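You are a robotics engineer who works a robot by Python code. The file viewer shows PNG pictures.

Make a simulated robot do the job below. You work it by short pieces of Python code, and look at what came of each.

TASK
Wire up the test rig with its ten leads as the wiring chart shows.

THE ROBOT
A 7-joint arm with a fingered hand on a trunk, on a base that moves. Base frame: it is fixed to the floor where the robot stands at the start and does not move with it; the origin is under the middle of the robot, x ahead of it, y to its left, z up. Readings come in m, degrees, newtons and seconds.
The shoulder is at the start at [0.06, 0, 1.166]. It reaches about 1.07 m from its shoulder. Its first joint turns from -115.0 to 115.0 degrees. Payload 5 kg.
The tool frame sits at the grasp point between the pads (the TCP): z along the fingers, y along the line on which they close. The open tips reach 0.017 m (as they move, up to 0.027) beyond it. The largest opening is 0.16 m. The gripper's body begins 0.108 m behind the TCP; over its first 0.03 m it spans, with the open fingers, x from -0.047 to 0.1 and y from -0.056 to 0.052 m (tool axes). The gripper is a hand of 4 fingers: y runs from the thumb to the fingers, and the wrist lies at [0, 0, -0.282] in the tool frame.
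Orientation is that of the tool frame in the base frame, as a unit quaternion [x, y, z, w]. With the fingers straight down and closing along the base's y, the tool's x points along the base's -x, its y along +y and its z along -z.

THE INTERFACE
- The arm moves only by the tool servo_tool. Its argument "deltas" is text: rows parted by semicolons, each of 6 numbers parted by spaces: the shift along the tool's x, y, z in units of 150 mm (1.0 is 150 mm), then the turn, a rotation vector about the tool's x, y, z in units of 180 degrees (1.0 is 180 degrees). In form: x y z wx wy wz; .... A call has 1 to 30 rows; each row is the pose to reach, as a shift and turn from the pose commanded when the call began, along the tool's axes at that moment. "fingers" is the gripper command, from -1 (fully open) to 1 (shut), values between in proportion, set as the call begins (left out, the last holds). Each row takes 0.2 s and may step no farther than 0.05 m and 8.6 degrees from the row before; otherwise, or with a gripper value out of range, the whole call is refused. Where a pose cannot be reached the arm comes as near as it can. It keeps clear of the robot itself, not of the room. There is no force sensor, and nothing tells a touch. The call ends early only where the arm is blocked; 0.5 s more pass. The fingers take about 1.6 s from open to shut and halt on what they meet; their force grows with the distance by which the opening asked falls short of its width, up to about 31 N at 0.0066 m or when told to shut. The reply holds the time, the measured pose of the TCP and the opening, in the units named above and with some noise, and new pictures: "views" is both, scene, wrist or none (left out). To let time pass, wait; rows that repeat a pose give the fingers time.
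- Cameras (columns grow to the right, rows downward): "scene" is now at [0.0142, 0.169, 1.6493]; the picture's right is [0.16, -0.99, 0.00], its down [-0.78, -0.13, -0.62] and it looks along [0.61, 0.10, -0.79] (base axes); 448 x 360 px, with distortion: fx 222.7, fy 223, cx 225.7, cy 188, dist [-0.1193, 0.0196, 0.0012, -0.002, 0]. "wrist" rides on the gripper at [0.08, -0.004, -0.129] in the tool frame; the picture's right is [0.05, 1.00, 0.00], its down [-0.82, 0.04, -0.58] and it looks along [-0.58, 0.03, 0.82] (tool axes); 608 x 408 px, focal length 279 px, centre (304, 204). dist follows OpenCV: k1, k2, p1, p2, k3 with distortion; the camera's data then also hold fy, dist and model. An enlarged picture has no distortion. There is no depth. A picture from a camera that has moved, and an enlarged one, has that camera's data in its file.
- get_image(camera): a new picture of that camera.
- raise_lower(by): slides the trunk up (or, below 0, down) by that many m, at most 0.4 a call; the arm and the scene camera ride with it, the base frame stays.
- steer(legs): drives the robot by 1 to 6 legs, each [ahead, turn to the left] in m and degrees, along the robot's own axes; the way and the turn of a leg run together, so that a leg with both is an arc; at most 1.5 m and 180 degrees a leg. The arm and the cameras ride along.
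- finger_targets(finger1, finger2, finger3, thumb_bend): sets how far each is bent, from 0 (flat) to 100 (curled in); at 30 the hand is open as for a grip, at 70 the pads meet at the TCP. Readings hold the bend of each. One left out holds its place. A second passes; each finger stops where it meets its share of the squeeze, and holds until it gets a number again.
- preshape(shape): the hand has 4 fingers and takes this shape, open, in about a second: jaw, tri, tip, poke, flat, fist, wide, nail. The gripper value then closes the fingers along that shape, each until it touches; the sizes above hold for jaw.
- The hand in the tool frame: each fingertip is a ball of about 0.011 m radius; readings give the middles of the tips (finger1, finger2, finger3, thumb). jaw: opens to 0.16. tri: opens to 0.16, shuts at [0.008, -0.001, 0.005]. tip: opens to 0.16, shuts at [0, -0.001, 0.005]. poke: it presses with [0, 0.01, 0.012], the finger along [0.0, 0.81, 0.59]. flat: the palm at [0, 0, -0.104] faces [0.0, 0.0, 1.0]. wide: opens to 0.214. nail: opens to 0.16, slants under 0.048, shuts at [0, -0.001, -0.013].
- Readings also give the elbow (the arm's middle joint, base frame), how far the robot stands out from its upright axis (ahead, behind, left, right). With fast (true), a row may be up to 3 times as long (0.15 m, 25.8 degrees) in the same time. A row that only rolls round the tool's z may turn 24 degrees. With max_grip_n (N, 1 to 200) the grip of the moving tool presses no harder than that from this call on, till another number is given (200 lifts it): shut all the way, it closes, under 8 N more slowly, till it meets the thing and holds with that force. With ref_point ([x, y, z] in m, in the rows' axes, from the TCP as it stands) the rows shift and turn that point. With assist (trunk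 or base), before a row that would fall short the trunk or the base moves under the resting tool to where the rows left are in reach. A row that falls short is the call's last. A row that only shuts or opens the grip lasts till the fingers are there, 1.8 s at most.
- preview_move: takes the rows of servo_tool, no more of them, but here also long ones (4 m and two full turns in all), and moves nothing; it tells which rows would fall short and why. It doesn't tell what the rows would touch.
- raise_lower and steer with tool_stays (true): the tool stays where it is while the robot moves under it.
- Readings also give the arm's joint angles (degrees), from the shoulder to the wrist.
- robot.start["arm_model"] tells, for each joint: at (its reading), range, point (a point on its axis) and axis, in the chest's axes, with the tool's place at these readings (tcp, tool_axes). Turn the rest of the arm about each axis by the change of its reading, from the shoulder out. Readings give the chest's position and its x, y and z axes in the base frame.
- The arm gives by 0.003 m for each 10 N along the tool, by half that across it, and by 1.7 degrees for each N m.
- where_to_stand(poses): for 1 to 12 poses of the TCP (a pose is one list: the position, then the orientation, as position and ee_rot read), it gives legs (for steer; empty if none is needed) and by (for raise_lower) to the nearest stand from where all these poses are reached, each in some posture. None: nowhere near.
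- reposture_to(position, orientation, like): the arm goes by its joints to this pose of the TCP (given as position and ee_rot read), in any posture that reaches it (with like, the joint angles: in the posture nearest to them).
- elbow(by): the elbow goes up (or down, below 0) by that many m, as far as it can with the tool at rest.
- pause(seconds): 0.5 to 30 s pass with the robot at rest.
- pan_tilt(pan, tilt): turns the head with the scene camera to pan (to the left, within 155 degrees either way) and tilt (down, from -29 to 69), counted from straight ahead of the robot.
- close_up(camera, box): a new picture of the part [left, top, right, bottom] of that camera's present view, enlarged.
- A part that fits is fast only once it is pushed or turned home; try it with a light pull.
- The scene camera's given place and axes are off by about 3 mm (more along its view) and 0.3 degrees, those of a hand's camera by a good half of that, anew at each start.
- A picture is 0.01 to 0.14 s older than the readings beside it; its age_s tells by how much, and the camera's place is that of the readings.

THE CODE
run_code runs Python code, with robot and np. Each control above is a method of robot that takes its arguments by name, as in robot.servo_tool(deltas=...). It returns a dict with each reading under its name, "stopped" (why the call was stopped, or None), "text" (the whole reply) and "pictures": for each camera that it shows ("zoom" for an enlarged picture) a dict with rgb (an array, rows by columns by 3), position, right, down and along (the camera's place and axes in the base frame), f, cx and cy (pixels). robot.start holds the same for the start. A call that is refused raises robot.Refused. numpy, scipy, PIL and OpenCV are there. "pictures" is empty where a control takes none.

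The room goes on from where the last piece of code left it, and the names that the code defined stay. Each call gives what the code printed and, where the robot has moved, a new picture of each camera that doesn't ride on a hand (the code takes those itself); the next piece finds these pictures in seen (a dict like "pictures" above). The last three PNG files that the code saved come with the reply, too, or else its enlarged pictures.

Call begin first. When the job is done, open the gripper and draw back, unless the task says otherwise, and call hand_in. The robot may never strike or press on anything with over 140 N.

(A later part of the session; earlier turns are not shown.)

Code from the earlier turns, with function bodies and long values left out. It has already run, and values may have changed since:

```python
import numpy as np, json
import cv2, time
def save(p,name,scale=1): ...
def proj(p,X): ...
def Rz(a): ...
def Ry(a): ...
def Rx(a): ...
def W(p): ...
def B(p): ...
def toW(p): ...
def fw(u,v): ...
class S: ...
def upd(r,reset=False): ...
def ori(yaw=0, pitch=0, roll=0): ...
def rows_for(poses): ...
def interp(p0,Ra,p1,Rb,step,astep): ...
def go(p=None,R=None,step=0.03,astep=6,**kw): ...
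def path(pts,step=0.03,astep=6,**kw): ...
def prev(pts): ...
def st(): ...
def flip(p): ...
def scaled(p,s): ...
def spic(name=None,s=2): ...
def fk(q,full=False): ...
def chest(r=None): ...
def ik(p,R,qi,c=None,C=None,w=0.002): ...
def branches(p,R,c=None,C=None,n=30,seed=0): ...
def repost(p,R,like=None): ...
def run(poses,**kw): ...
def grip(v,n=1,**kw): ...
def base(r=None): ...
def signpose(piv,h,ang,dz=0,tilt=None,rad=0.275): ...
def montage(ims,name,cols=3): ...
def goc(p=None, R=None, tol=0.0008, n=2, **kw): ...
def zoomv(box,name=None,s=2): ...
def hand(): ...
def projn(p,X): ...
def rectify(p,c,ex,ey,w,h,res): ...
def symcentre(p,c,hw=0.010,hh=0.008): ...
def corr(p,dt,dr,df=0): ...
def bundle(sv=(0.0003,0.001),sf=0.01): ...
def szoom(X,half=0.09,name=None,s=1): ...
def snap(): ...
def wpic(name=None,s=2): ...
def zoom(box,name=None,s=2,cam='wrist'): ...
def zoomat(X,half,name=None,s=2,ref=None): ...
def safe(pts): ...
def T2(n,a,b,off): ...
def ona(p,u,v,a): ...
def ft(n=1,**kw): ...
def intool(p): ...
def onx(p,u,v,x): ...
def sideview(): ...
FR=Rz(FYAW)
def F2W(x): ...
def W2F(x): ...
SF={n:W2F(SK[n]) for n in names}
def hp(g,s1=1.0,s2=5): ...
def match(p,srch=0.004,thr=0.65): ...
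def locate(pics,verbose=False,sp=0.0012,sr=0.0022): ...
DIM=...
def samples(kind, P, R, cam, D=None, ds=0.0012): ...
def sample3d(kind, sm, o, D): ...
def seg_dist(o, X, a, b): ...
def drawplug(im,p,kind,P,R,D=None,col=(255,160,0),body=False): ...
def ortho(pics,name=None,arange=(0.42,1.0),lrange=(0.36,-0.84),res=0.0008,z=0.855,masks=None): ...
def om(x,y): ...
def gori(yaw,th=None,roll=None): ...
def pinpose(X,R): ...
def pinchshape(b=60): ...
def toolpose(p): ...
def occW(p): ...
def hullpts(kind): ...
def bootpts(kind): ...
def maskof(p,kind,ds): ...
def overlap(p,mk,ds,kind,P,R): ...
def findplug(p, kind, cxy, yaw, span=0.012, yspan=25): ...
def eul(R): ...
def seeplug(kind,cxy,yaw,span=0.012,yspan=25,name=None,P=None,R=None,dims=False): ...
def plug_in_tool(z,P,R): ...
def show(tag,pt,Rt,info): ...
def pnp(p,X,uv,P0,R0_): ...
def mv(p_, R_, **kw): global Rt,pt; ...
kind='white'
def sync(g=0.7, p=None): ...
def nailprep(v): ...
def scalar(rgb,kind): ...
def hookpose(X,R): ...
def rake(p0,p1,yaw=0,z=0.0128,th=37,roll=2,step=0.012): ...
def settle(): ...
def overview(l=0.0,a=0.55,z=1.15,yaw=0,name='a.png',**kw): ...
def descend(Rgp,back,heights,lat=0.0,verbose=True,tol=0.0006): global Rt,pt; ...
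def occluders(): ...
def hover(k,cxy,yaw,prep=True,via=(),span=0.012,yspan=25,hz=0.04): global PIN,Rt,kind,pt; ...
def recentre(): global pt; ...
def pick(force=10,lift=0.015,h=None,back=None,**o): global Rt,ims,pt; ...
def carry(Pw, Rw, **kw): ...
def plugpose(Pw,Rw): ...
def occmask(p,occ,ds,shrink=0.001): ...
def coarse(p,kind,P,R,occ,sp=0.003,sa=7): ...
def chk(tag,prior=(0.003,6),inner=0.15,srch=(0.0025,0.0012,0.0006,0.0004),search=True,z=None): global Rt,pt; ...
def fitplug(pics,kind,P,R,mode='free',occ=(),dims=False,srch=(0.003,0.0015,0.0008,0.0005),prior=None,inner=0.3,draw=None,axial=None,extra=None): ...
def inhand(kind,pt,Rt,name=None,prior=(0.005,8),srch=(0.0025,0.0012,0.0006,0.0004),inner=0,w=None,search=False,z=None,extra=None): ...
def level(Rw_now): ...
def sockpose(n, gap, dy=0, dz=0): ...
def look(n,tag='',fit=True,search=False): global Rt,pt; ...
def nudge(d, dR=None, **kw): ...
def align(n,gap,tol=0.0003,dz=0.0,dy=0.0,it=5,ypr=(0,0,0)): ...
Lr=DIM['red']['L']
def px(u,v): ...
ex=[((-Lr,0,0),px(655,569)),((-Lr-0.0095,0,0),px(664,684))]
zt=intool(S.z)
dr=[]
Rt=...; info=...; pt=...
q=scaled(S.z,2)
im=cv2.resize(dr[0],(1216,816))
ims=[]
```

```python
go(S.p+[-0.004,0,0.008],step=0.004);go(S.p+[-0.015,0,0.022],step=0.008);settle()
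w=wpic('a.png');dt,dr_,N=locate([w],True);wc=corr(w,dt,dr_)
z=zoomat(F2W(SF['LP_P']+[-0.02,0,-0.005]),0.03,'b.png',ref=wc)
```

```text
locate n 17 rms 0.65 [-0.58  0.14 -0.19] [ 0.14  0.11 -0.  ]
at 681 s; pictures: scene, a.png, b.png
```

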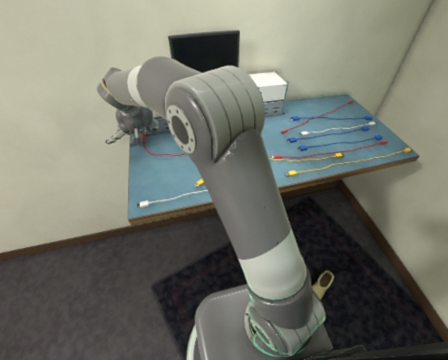

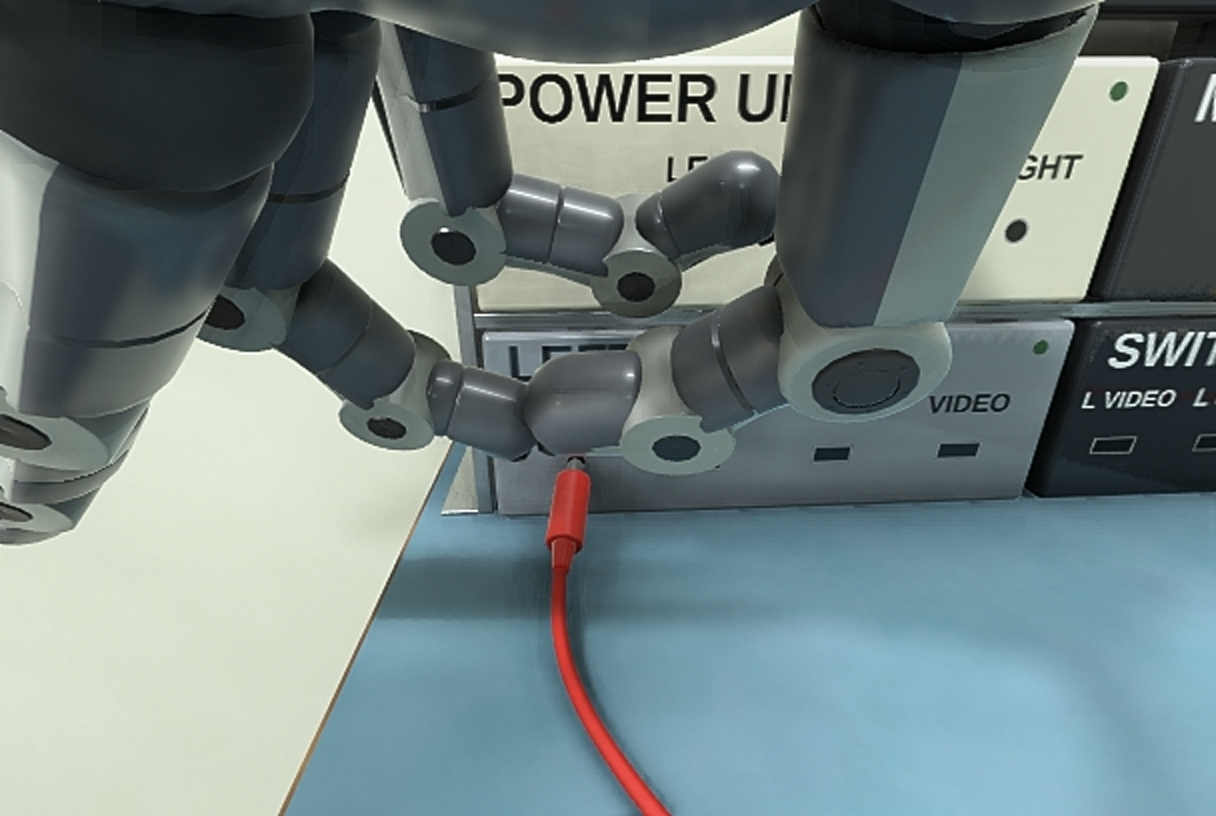

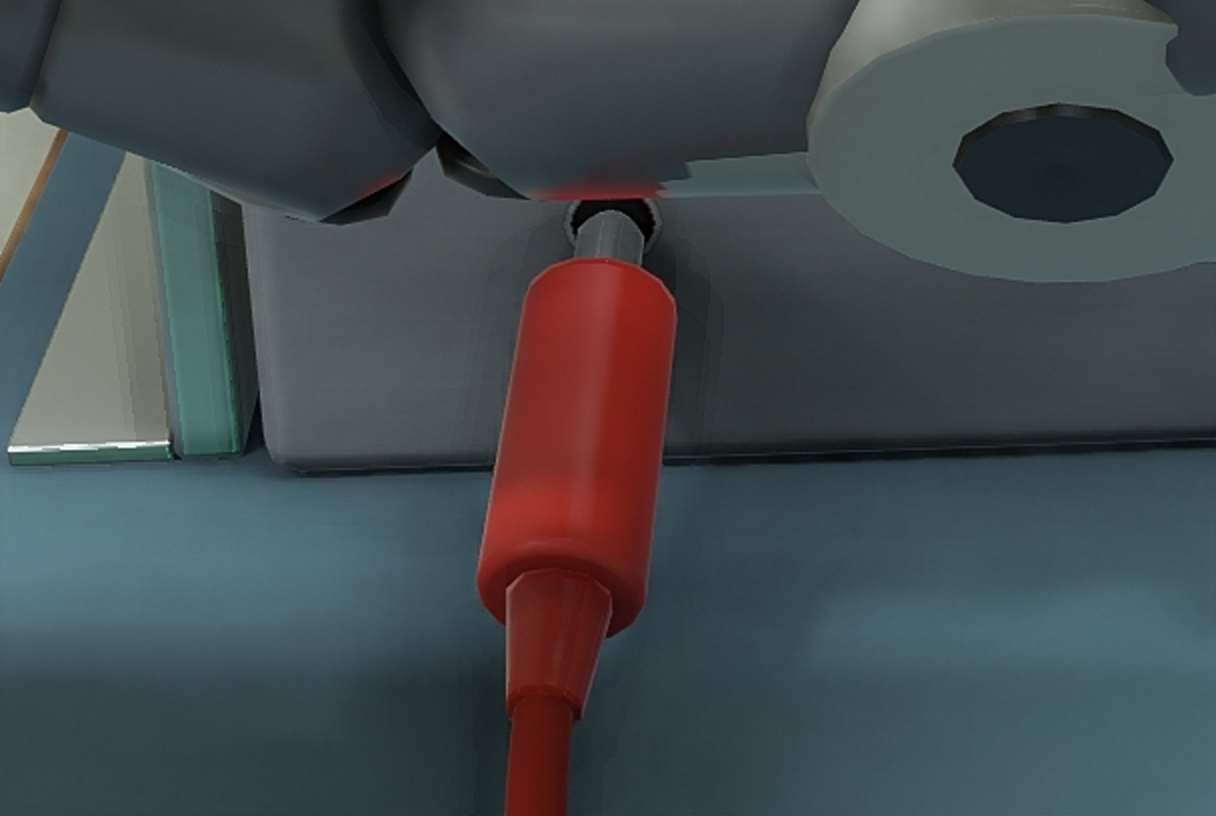

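```python
def worldfit(n,P,R,name=None,half=0.02,prior=(0.004,8),srch=(0.003,0.0015,0.0008,0.0004),inner=0.1,search=False,dims=False):
    # a plug that is not held: pose in the face frame, relative to socket n
    settle();w=wpic();S.w=w;zm=zoom([400,90,880,412],None,1)
    z=zoomat(F2W(SF[n]+P-R@[DIM[kind]['L']/2,0,0]),half,ref=w,s=1)
    for q in (zm,z):
        for k_ in('position','right','down','along'): q[k_]=w[k_]
    dt,dr_,N=locate([w,zm,z]);z=corr(z,dt,dr_);S.wc=corr(w,dt,dr_);S.t,S.Rt=toolpose(z);dr=[];S.z=z
    Pw,Rw=F2W(SF[n]+P),FR@R
    if search: Pw,Rw=coarse(z,kind,Pw,Rw,occW(z))
    Pw,Rw,info=fitplug([z],kind,Pw,Rw,occ=occW(z),srch=srch,inner=inner,prior=prior,draw=dr,dims=dims)
    S.dr=dr[0] if dr else z['rgb']
    if name: save(S.dr,name)
    P,R=W2F(Pw)-SF[n],FR.T@Rw
    print(n,'tip',((P+R@[DIM[kind]['T'],0,0])*1000).round(2),'shoulder',(P*1000).round(2),'ypr',eul(R).round(1),info,'N',N)
    return P,R
Rq=Rz(-6)@Ry(-12);Pq=np.array([0.002,0,0])-Rq@[0.009,0,0]
Pq,Rq=worldfit('LP_P',Pq,Rq,'a.png')
Pq,Rq=worldfit('LP_P',Pq,Rq,'a.png')
```

```text
LP_P tip [-0.59 -0.08  0.31] shoulder [-9.1   0.94 -2.45] ypr [ -6.8 -17.9   0.2] {'n': 110, 'inl': 110, 'rms': 0.04} N 18
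LP_P tip [-0.61 -0.08  0.34] shoulder [-9.11  0.94 -2.43] ypr [ -6.8 -18.    0.2] {'n': 110, 'inl': 110, 'rms': 0.04} N 18
at 682 s; pictures: scene, a.png
```

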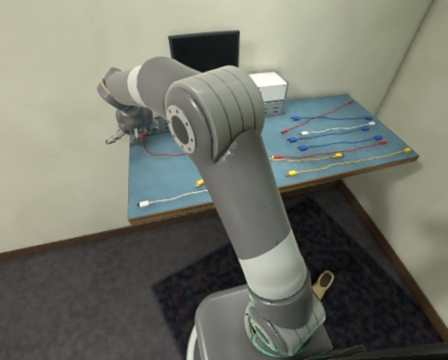

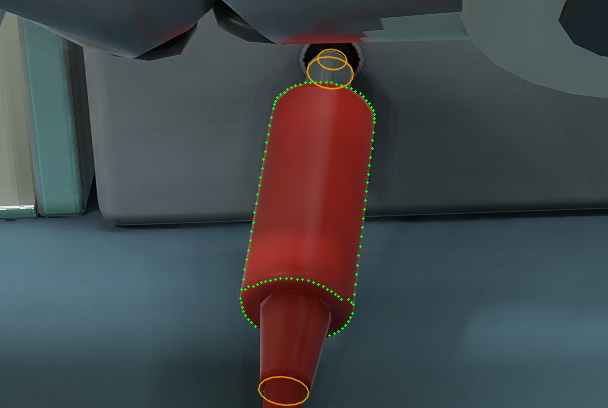

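```python
go(S.p+[-0.02,0,0.015],step=0.01)
upd(robot.preshape(shape='nail'));grip(0.70,3,max_grip_n=200);grip(0.70,3);grip(0.70,3);print(S.last['fingertips'])
PIN=np.array([0,-0.0008,-0.001])
def fixoffset():
    # make the tracked commanded pose agree with the last camera fix (free air only)
    S.p=S.t.copy();S.R=S.Rt.copy()
def regrip_pose(n,P,R,th,roll,back,h,lat=0):
    Rw=FR@R
    yaw,pit,_=eul(Rw)
    Rw=Rz(yaw)@Ry(pit)
    X=F2W(SF[n]+P)+Rw@[-(DIM[kind]['L']-back),lat,h]
    return pinpose(X,Rw@gori(0,th,roll))
sync(0.8)
pts=[regrip_pose('LP_P',Pq,Rq,22,2,0.009,0.025),regrip_pose('LP_P',Pq,Rq,22,2,0.009,0.008)]
if safe(pts): path(pts,step=0.008,astep=3)
Pq,Rq=worldfit('LP_P',Pq,Rq,'a.png');print(S.t-S.p);fixoffset()
save(S.w,'b.png')
```

```text
[[0.0301, 0.1232, -0.0129], [-0.0002, 0.0221, -0.0116], [-0.03, 0.1228, -0.0138], [0.0002, -0.0244, -0.014]]
LP_P tip [-2.08  0.19  0.38] shoulder [-10.62   1.18  -2.3 ] ypr [ -6.6 -17.3   0.1] {'n': 109, 'inl': 98, 'rms': 0.05} N 20
[-2.11800435e-04  9.51980791e-06 -1.35632959e-03]
at 691 s; pictures: scene, a.png, b.png
```

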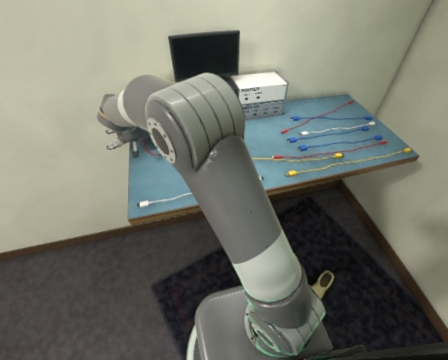

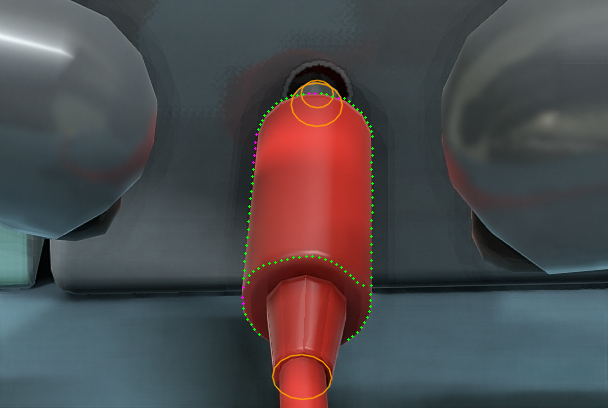

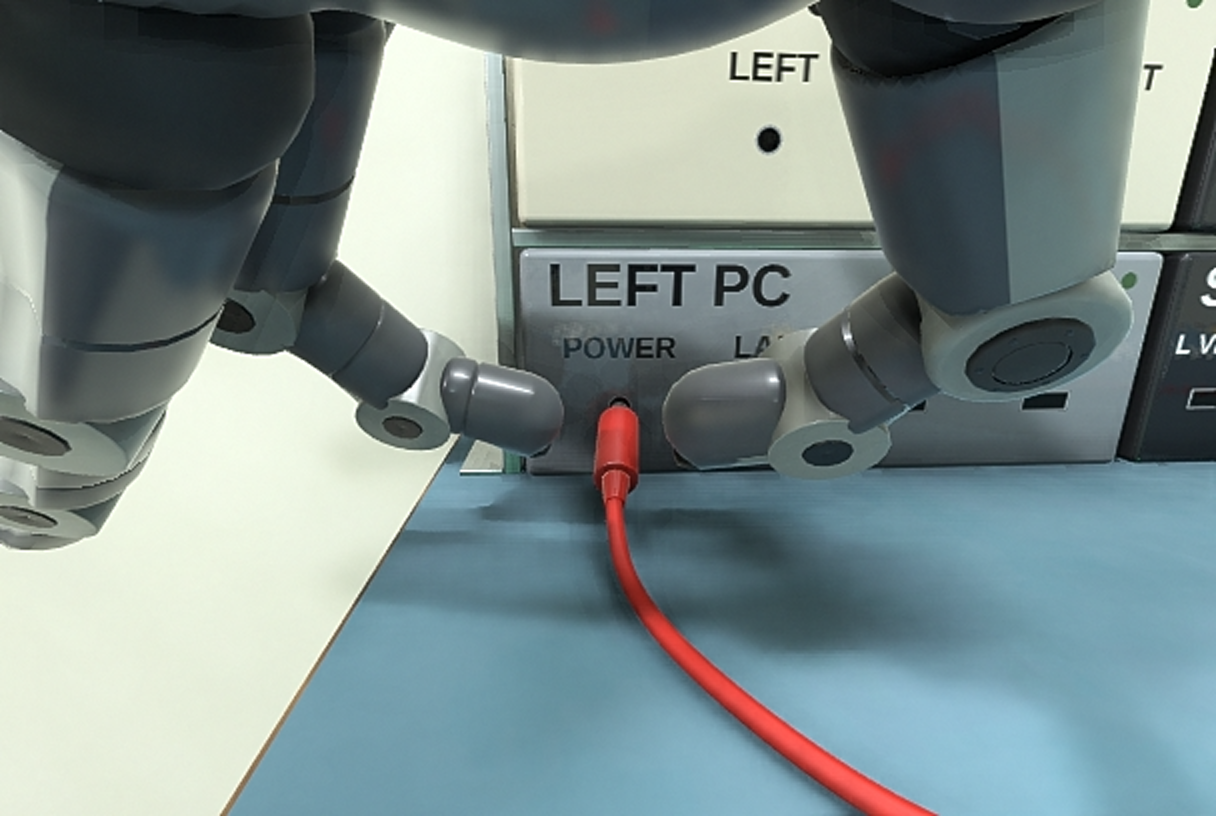

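```python
import inspect, types, time
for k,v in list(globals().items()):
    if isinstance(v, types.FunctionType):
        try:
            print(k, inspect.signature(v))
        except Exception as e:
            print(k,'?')
st()
p=wpic('w.png')
```

```text
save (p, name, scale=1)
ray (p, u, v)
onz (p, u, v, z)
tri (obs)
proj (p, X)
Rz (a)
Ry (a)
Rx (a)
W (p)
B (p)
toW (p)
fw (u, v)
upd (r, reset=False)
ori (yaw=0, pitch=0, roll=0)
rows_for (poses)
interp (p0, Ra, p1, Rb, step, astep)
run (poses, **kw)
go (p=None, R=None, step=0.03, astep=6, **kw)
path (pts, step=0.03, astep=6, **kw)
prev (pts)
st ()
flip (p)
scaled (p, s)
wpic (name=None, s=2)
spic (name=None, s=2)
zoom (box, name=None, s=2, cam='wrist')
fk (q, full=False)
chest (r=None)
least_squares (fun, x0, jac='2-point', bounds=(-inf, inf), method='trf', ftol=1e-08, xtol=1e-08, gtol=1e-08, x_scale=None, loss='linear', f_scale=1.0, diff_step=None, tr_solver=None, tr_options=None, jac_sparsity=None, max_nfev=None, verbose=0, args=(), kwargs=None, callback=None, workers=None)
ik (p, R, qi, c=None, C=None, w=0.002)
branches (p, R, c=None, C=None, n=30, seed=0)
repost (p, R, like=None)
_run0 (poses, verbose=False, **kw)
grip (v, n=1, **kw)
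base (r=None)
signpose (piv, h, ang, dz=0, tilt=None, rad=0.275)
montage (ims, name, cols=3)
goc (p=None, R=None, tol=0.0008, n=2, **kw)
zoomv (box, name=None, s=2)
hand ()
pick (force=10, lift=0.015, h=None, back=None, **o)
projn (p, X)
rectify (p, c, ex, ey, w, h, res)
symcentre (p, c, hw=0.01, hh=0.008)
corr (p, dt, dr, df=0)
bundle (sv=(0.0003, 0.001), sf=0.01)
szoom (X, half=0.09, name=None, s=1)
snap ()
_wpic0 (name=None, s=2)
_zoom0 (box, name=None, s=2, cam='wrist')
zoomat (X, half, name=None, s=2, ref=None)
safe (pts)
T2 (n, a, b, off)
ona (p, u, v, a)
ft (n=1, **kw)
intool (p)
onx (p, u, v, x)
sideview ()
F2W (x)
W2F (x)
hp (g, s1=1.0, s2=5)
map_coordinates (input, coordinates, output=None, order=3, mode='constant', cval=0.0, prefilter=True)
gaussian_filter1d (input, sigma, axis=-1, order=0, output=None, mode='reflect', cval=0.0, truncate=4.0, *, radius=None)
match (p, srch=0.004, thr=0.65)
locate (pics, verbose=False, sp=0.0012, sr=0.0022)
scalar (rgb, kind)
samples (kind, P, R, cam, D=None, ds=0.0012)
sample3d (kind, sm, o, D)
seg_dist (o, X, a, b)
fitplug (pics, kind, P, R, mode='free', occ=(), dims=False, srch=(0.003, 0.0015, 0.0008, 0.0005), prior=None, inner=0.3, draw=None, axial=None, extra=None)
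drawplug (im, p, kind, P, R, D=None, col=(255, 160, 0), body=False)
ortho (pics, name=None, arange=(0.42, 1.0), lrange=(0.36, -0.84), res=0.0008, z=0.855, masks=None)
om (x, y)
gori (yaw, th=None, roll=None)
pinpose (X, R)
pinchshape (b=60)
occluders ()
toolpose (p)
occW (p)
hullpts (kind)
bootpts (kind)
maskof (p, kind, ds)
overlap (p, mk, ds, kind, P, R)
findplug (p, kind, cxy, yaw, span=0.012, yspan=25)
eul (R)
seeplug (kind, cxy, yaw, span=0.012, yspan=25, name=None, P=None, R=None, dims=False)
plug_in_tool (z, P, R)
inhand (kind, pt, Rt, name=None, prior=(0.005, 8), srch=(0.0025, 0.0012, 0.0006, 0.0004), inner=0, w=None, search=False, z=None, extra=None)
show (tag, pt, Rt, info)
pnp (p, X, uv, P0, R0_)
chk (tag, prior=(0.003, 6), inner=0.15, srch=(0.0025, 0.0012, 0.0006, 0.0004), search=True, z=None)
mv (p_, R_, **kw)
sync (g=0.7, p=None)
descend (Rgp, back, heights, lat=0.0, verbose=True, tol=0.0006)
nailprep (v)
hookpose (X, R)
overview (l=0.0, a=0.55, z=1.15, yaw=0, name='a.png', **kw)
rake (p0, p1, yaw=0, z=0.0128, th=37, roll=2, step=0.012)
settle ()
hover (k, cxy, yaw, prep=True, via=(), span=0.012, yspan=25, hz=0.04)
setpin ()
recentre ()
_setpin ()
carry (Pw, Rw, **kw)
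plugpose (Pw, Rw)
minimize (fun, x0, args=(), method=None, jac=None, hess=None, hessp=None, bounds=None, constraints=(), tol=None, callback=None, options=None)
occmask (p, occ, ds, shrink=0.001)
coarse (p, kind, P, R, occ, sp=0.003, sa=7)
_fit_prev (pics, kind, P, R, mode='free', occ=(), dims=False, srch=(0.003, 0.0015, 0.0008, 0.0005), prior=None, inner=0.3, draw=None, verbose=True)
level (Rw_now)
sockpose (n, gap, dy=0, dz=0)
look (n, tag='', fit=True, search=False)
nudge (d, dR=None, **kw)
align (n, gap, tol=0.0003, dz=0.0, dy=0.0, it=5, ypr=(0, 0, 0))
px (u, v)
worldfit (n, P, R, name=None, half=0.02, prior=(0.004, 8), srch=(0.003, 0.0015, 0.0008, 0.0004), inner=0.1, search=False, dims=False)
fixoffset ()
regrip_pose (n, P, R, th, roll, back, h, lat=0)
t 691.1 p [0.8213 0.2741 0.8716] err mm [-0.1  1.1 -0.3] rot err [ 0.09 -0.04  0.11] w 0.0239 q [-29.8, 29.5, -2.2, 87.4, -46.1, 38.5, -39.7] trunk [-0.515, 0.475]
at 691 s; pictures: w.png
```

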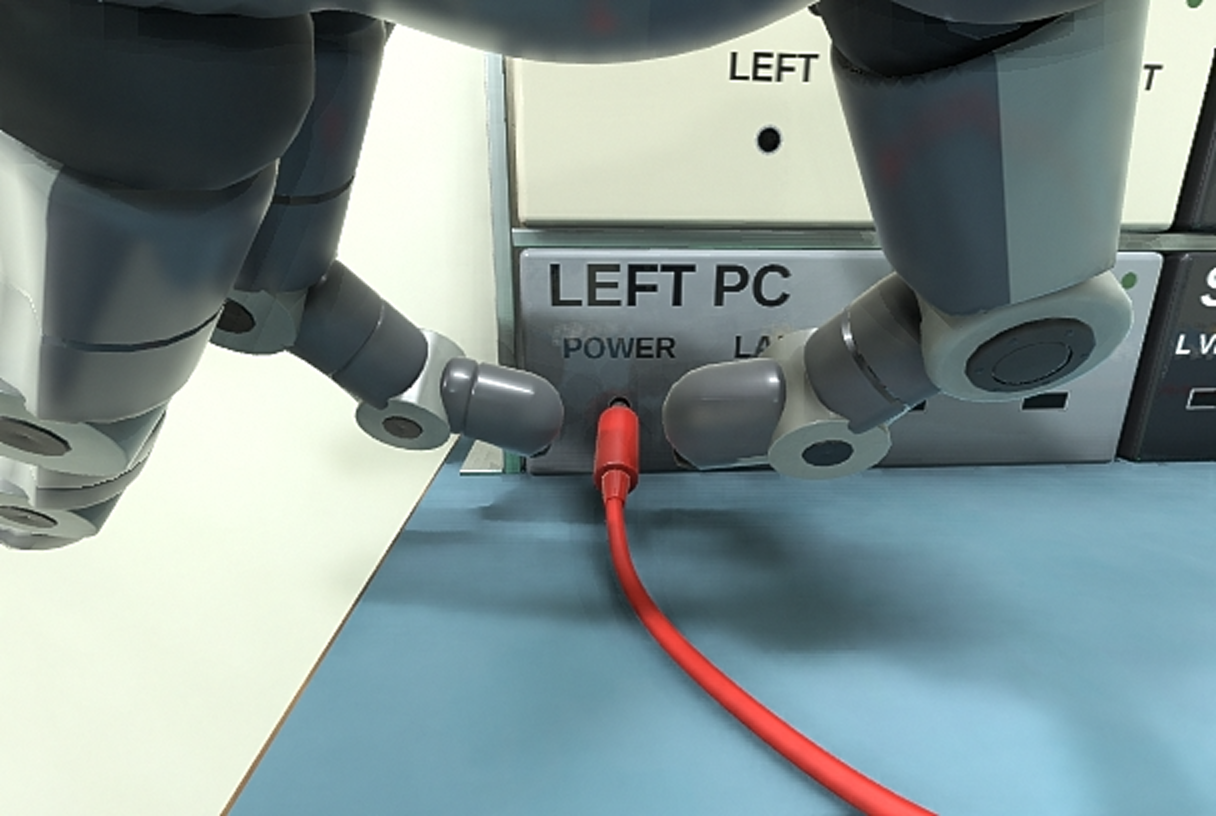

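```python
ims=[]
Pq,Rq=worldfit('LP_P',Pq,Rq);fixoffset();ims.append(S.dr)
go(*regrip_pose('LP_P',Pq,Rq,22,2,0.009,0.0),step=0.005)
Pq,Rq=worldfit('LP_P',Pq,Rq);fixoffset();ims.append(S.dr)
def pinin(n,P,R):
    return (R.T@(W2F(S.t+S.Rt@PIN)-SF[n]-P)*1000).round(1)
print('PIN in plug',pinin('LP_P',Pq,Rq))
go(*regrip_pose('LP_P',Pq,Rq,22,2,0.009,-0.006),step=0.004)
Pq,Rq=worldfit('LP_P',Pq,Rq);ims.append(S.dr)
print('PIN in plug',pinin('LP_P',Pq,Rq));st()
montage(ims,'a.png',2);save(S.w,'w.png')
```

```text
LP_P tip [-2.33  0.22  0.42] shoulder [-10.88   1.2   -2.24] ypr [ -6.5 -17.2   0.1] {'n': 109, 'inl': 98, 'rms': 0.051} N 20
LP_P tip [-2.58  0.26  0.41] shoulder [-11.12   1.24  -2.24] ypr [ -6.5 -17.1   0.1] {'n': 108, 'inl': 96, 'rms': 0.052} N 21
PIN in plug [-16.8   0.2   1.2]
LP_P tip [-2.74  0.22  0.32] shoulder [-11.3    1.21  -2.28] ypr [ -6.6 -16.8   0.1] {'n': 107, 'inl': 98, 'rms': 0.051} N 18
PIN in plug [-18.9  -0.1  -6.4]
t 694.3 p [0.8232 0.2725 0.8601] err mm [-0.5 -0.3 -0.3] rot err [ 0.15 -0.1   0.14] w 0.0239 q [-28.9, 30.3, -1.5, 87.5, -45.1, 37.5, -40.2] trunk [-0.515, 0.475]
at 694 s; pictures: scene, a.png, w.png
```

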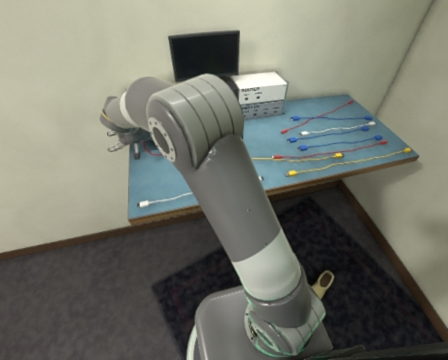

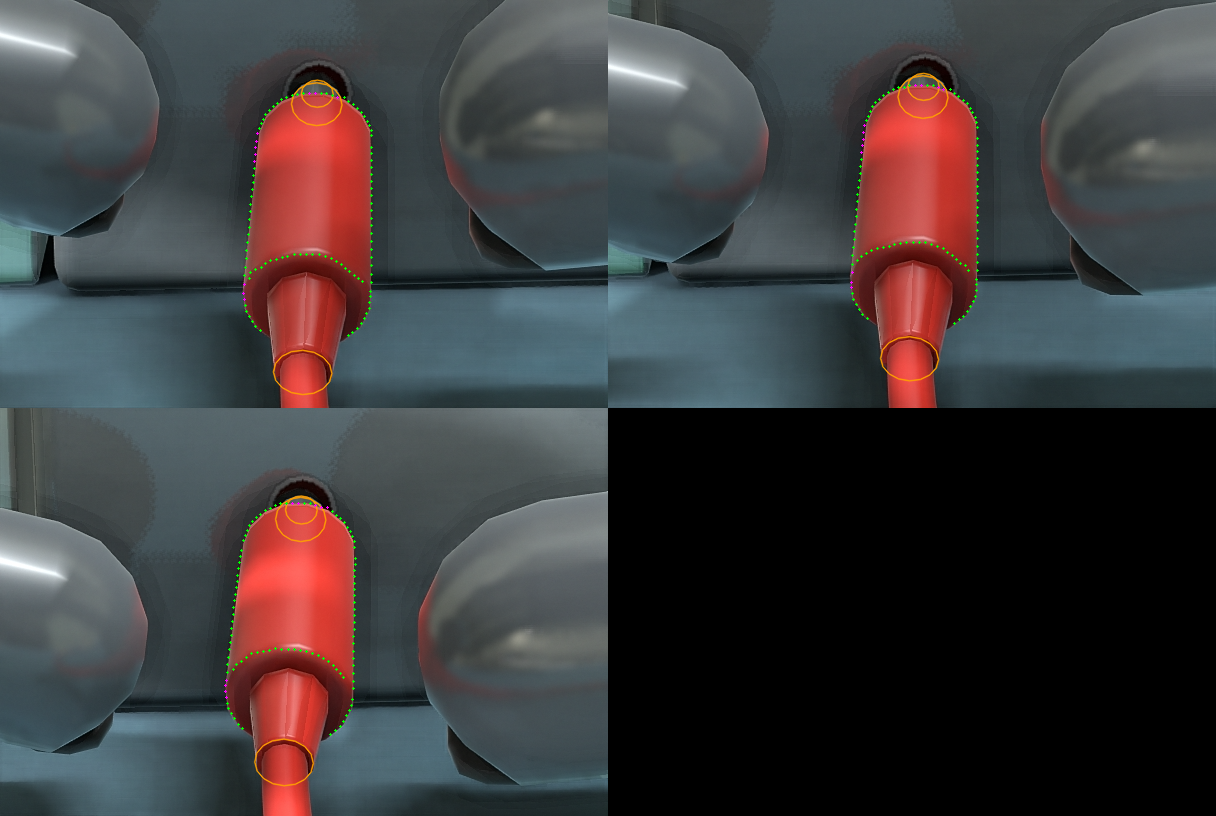

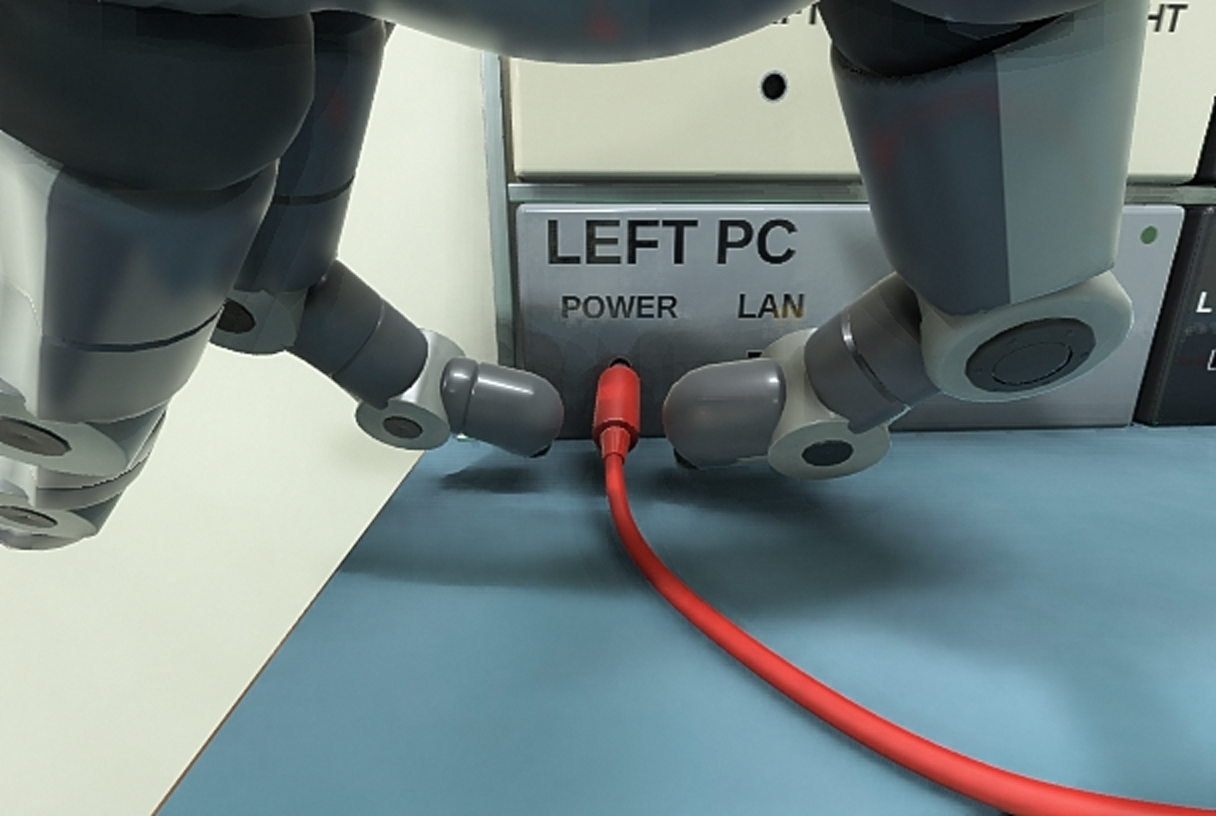

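```python
ims=[]
pt,Rt=S.Rt.T@(F2W(SF['LP_P']+Pq)-S.t),S.Rt.T@FR@Rq
grip(1.0,2,max_grip_n=5);settle()
print(S.last['fingertips'],S.last['gripper_width'])
S.inner=0.15
tip,ang=look('LP_P','shut');ims.append(S.dr)
grip(1.0,2,max_grip_n=12);settle()
print(S.last['fingertips'],S.last['gripper_width'])
tip,ang=look('LP_P','12N');ims.append(S.dr)
montage(ims,'a.png',2);save(S.w,'w.png')
```

```text
[[0.0302, 0.1143, -0.0053], [-0.0002, 0.0093, -0.012], [-0.03, 0.1125, -0.0047], [0.0001, -0.0171, -0.0138]] 0.0039
shut tip [-3.79  0.38  2.17] ypr [ -5.9 -17.7  -0.1] f3 gap 13.4 hand-cmd [-1.1  0.1 -0.5] in hand [-20.2  -0.6  -1.6] N 19 (14, 20)
[[0.0301, 0.0987, 0.0015], [0.0003, 0.0094, -0.0114], [-0.0296, 0.1041, 0.0009], [0.0006, -0.0152, -0.0132]] 0.0024
12N tip [-3.9   0.11  2.28] ypr [ -6.5 -18.5   0.1] f3 gap 13.6 hand-cmd [-1.2  0.  -0.4] in hand [-20.2  -0.7  -1.4] N 19 (10, 16)
at 699 s; pictures: scene, a.png, w.png
```

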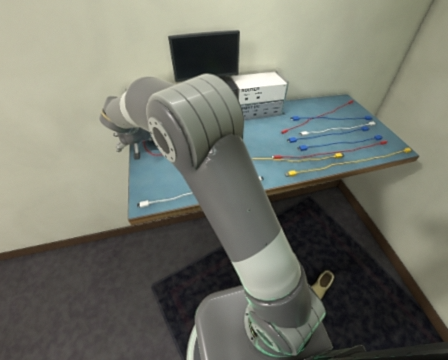

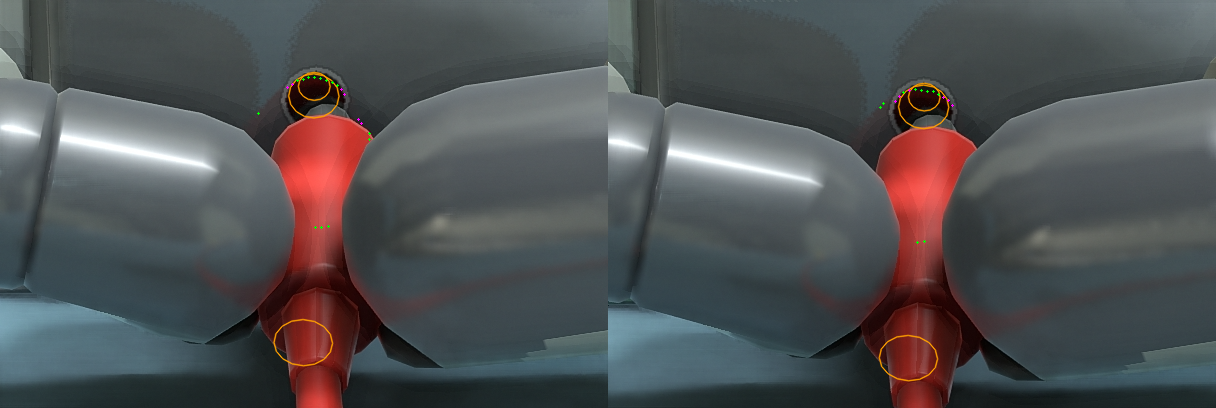

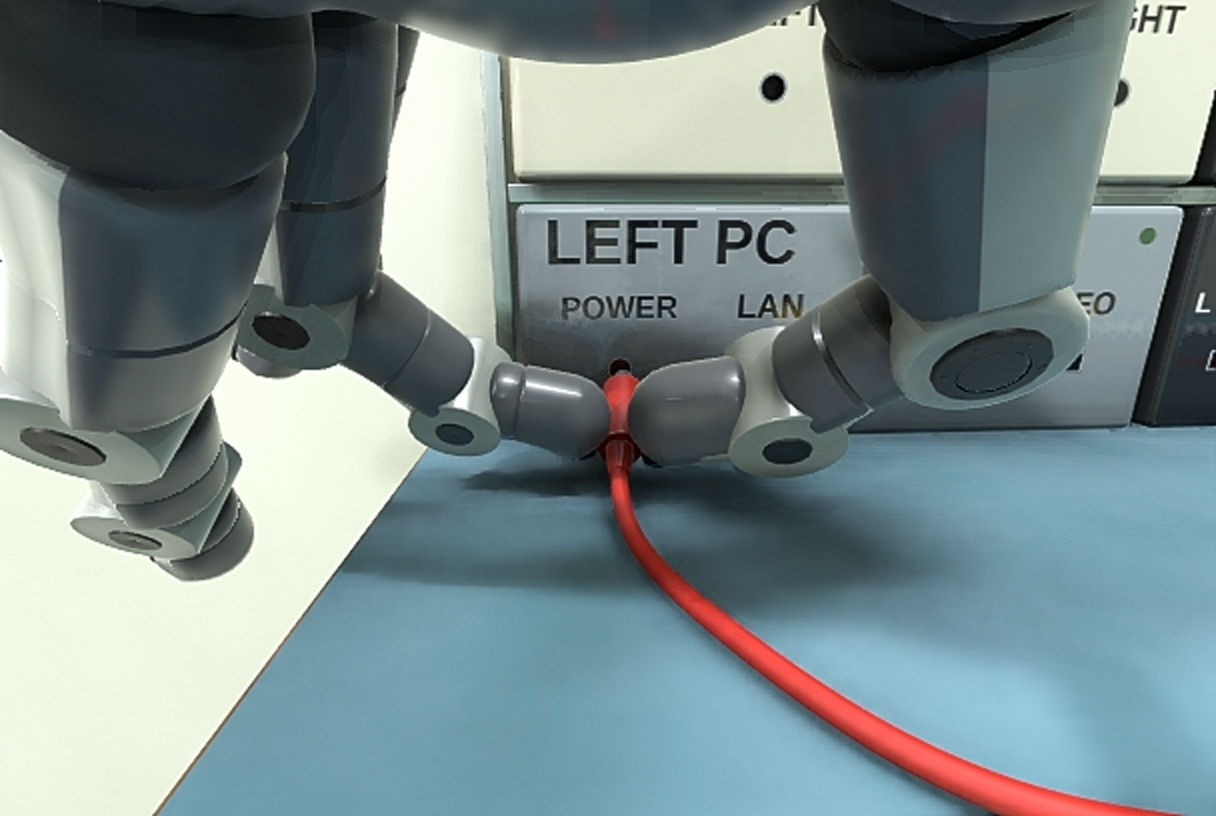

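```python
ims=[]
p0,R0q=pt.copy(),Rt.copy()
c=pt-Rt@[0.018,0,0]
for dp,dyaw in [(6,4),(10,4)]:
    Rt=R0q@Rz(dyaw)@Ry(dp);pt=c+np.array([0,0,0.001])+Rt@[0.018,0,0]
    chk('try',prior=(0.004,8),search=True)
save(S.z,'z.png',2)
montage(ims,'a.png',2)
```

```text
try tool [-19.4  -1.7   3. ] ypr [ -5.9 -19.8  -0.2] f [-23.3  10.9   7.5] th [-24.2 -13.8   8.2] {'n': 28, 'inl': 28, 'rms': 0.056}
try tool [-19.2  -1.7   2.8] ypr [ -5.9 -19.7  -0.3] f [-23.1  10.9   7.4] th [-24.  -13.8   8. ] {'n': 28, 'inl': 28, 'rms': 0.054}
at 699 s; pictures: z.png, a.png
```

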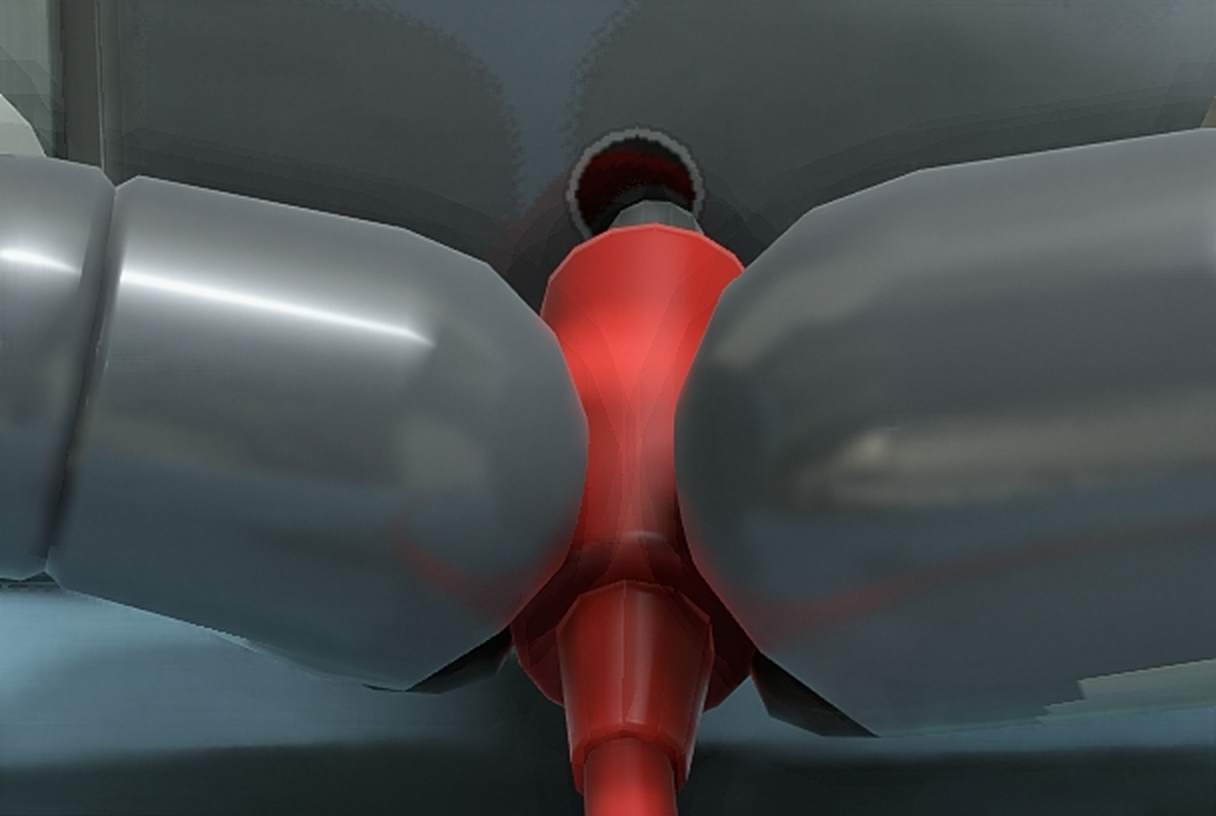

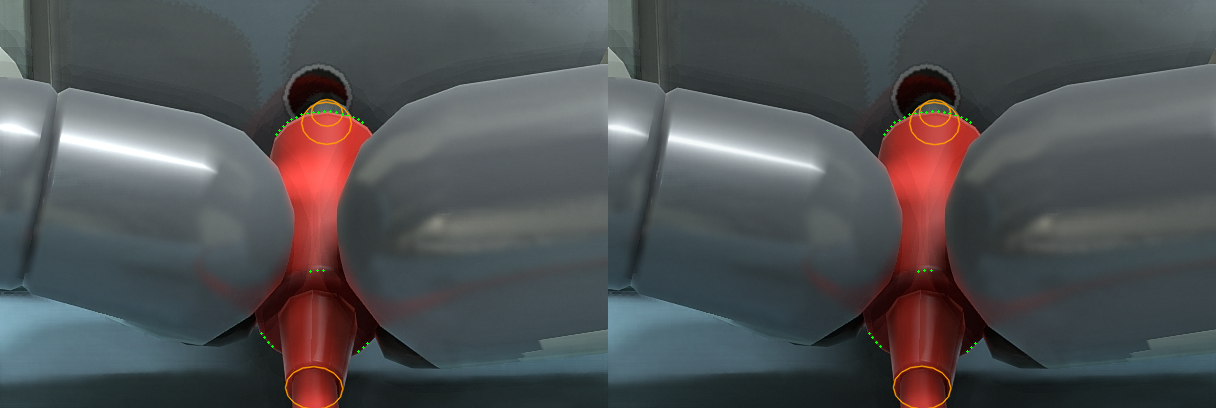

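```python
ims=[]
tip,ang=look('LP_P','held')
dR=FR@(Rz(ang[0])@Ry(ang[1])).T@FR.T
nudge([-0.003,0,0.001],step=0.003)
nudge([0,-tip[1],-tip[2]-0.001],dR,step=0.005,astep=3)
tip,ang=look('LP_P','level');ims.append(S.dr)
print(S.last['fingertips'])
align('LP_P',0.004);ims.append(S.dr)
montage(ims,'a.png',2);save(S.w,'w.png')
```

```text
held tip [-1.65 -0.98 -1.57] ypr [ -6.5 -20.1  -0.2] f3 gap 13.6 hand-cmd [-1.2  0.1 -0.4] in hand [-19.6  -1.7   3.3] N 19 (28, 28)
level tip [-4.31  0.15 -1.17] ypr [-0.1  0.2 -0.3] f3 gap 4.4 hand-cmd [-1.4  0.4 -0.7] in hand [-19.8  -2.    4.2] N 22 (38, 38)
[[0.0306, 0.0954, 0.0045], [0.0003, 0.0094, -0.0114], [-0.0302, 0.1073, -0.0014], [0.0005, -0.0174, -0.0136]]
align tip [-4.2   0.14 -1.32] ypr [-0.1  0.1 -0.3] f3 gap 4.4 hand-cmd [-1.4  0.4 -0.8] in hand [-19.9  -2.    4.3] N 22 (38, 38)
align tip [-3.17 -0.1  -0.59] ypr [-0.1  0.3 -0.3] f3 gap 3.3 hand-cmd [-0.6  0.4 -1.4] in hand [-19.9  -2.    4.3] N 18 (37, 38)
align tip [-3.96 -0.6   0.08] ypr [-0.1  0.1 -0.4] f3 gap 4.2 hand-cmd [-0.6 -0.3 -1.2] in hand [-19.9  -2.    4.4] N 18 (38, 38)
align tip [-4.   -0.61  0.07] ypr [-0.1  0.1 -0.4] f3 gap 4.3 hand-cmd [-0.7 -0.9 -1.2] in hand [-20.   -2.    4.4] N 19 (38, 38)
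align tip [-3.68  0.85  0.56] ypr [-0.   0.  -0.4] f3 gap 3.9 hand-cmd [-0.3 -0.  -0.7] in hand [-19.9  -2.    4.3] N 18 (37, 38)
at 707 s; pictures: scene, a.png, w.png
```

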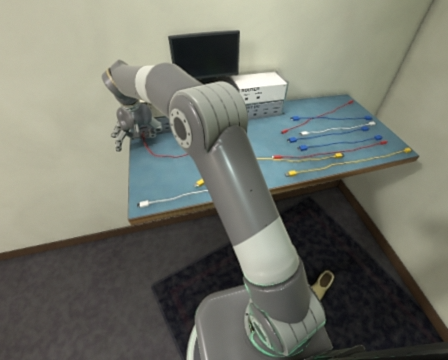

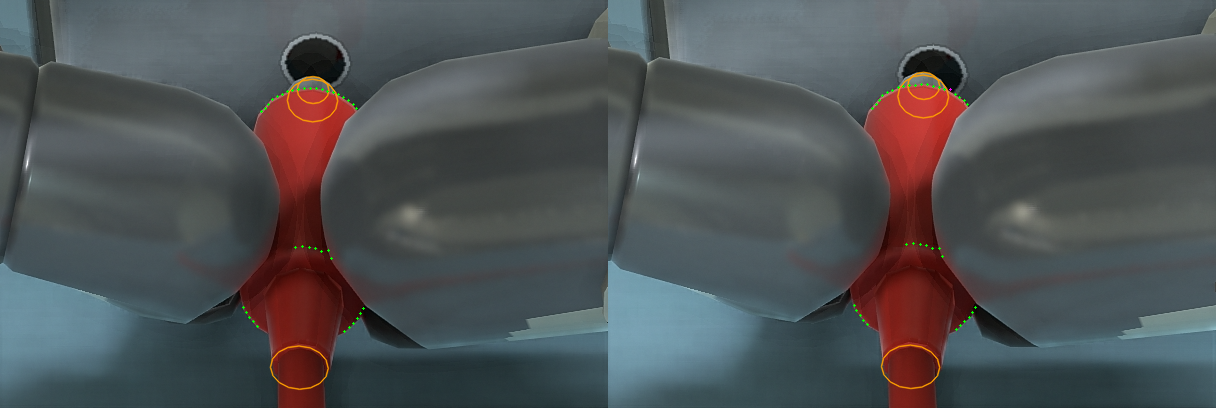

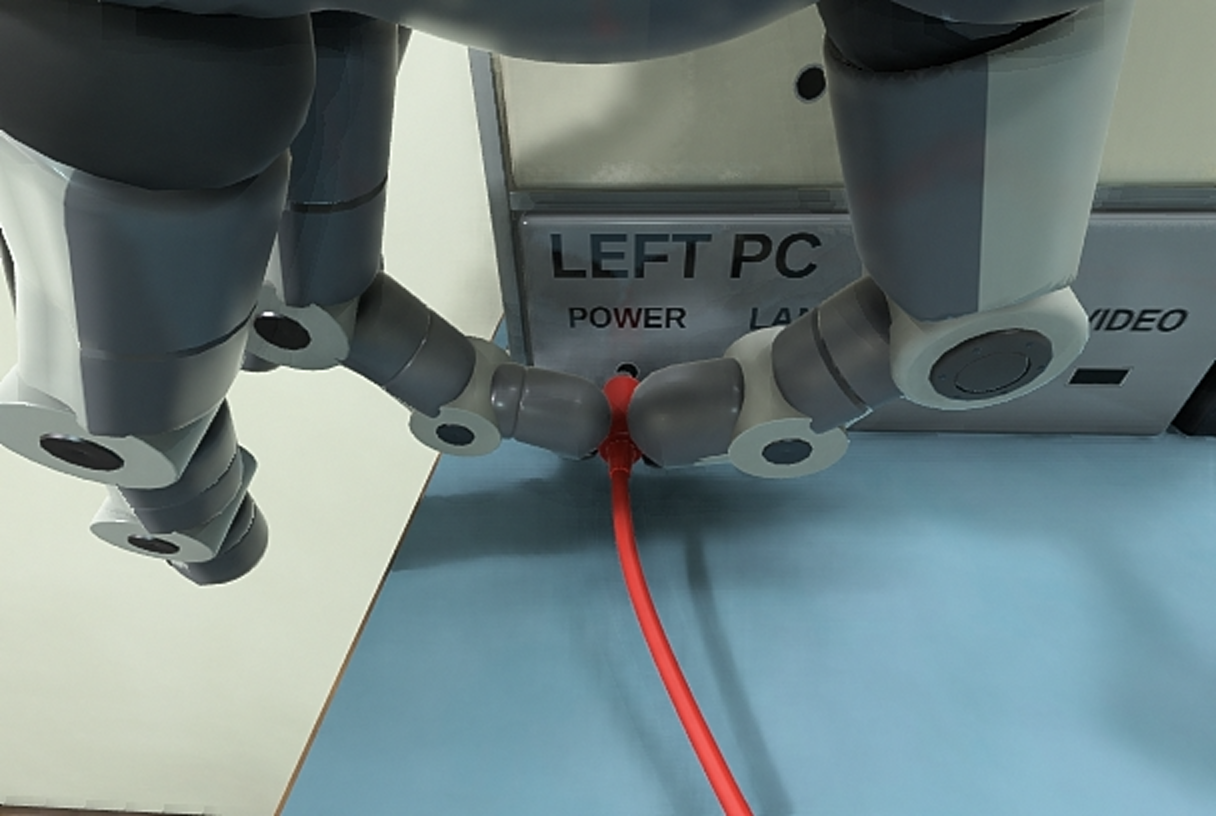

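```python
ims=[]
tip,ang=look('LP_P','start')
for x in (-0.0015,0.0005,0.0025,0.0045):
    nudge([x-tip[0],-tip[1]*0.8,(0.0003-tip[2])*0.8],step=0.002)
    tip,ang=look('LP_P','x%.1f'%(x*1000));ims.append(S.dr);print(S.last['fingertips'][1],S.last['fingertips'][3])
montage(ims,'a.png',2)
```

```text
start tip [-3.81  0.01 -0.64] ypr [-0.1  0.  -0.4] f3 gap 4.1 hand-cmd [-0.1 -0.  -1.3] in hand [-19.9  -2.    4.4] N 20 (38, 38)
x-1.5 tip [-1.26 -0.47 -0.27] ypr [-0.2  0.1 -0.4] f3 gap 1.5 hand-cmd [ 0.2 -0.4 -1.7] in hand [-19.9  -2.    4.3] N 18 (34, 38)
[0.0003, 0.0094, -0.0114] [0.0005, -0.0174, -0.0136]
x0.5 tip [-0.68 -0.17  0.53] ypr [-0.8 -1.2 -0.3] f3 gap 0.7 hand-cmd [-0.7 -0.1 -2.1] in hand [-19.8  -2.3   3.7] N 18 (37, 40)
[0.0003, 0.0094, -0.0114] [0.0005, -0.0174, -0.0136]
fit: too few edges 3
x2.5 tip [2.95 1.74 1.03] ypr [-0.7 -1.1 -0.3] f3 gap -3.0 hand-cmd [-0.2  1.6 -1.4] in hand [-19.8  -2.3   3.7] N 14 (0, 0)
[0.0005, 0.0048, -0.0143] [0.0001, -0.013, -0.0156]
fit: too few edges 3
x4.5 tip [3.58 0.15 0.7 ] ypr [-0.7 -1.1 -0.3] f3 gap -3.7 hand-cmd [-1.2  1.4 -1.1] in hand [-19.8  -2.3   3.7] N 14 (0, 0)
[0.0005, 0.0048, -0.0143] [0.0001, -0.013, -0.0156]
at 713 s; pictures: scene, a.png
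```

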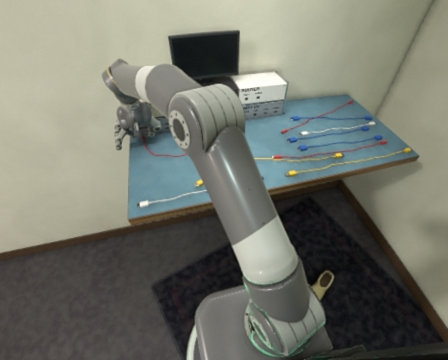

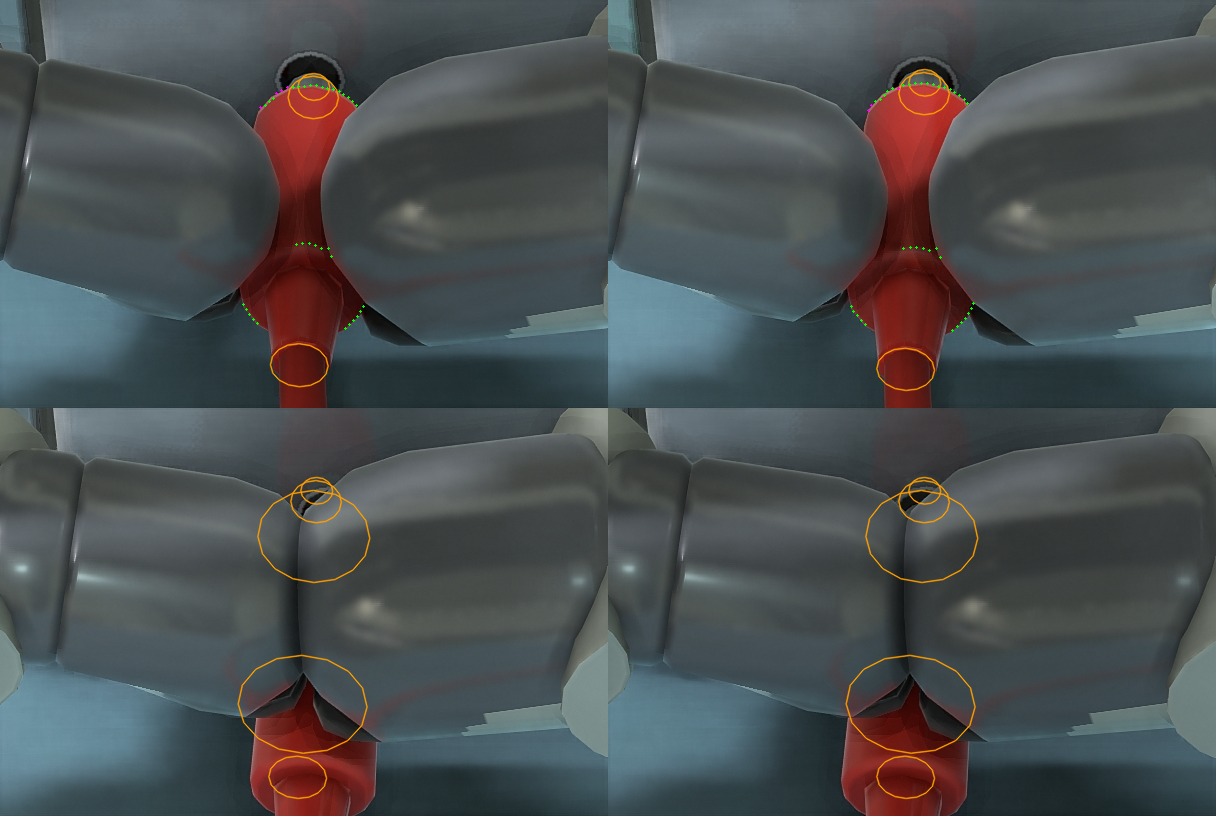

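```python
go(S.p+[-0.012,0,0.012],step=0.006)
grip(0.55,2,max_grip_n=200)
go(S.p+[-0.02,0,0.02],step=0.01);settle()
w=wpic('w.png');st()
z=zoomat(F2W(SF['LP_P']+[-0.015,0,-0.010]),0.022,'z.png',ref=w)
```

```text
t 717.0 p [0.7936 0.2698 0.9058] err mm [ 0.4 -0.5  0.6] rot err [-0.02 -0.22  0.15] w 0.0359 q [-16.9, 33.3, 11.3, 69.4, -33.9, 70.7, -78.8] trunk [-0.515, 0.475]
at 717 s; pictures: scene, w.png, z.png
```

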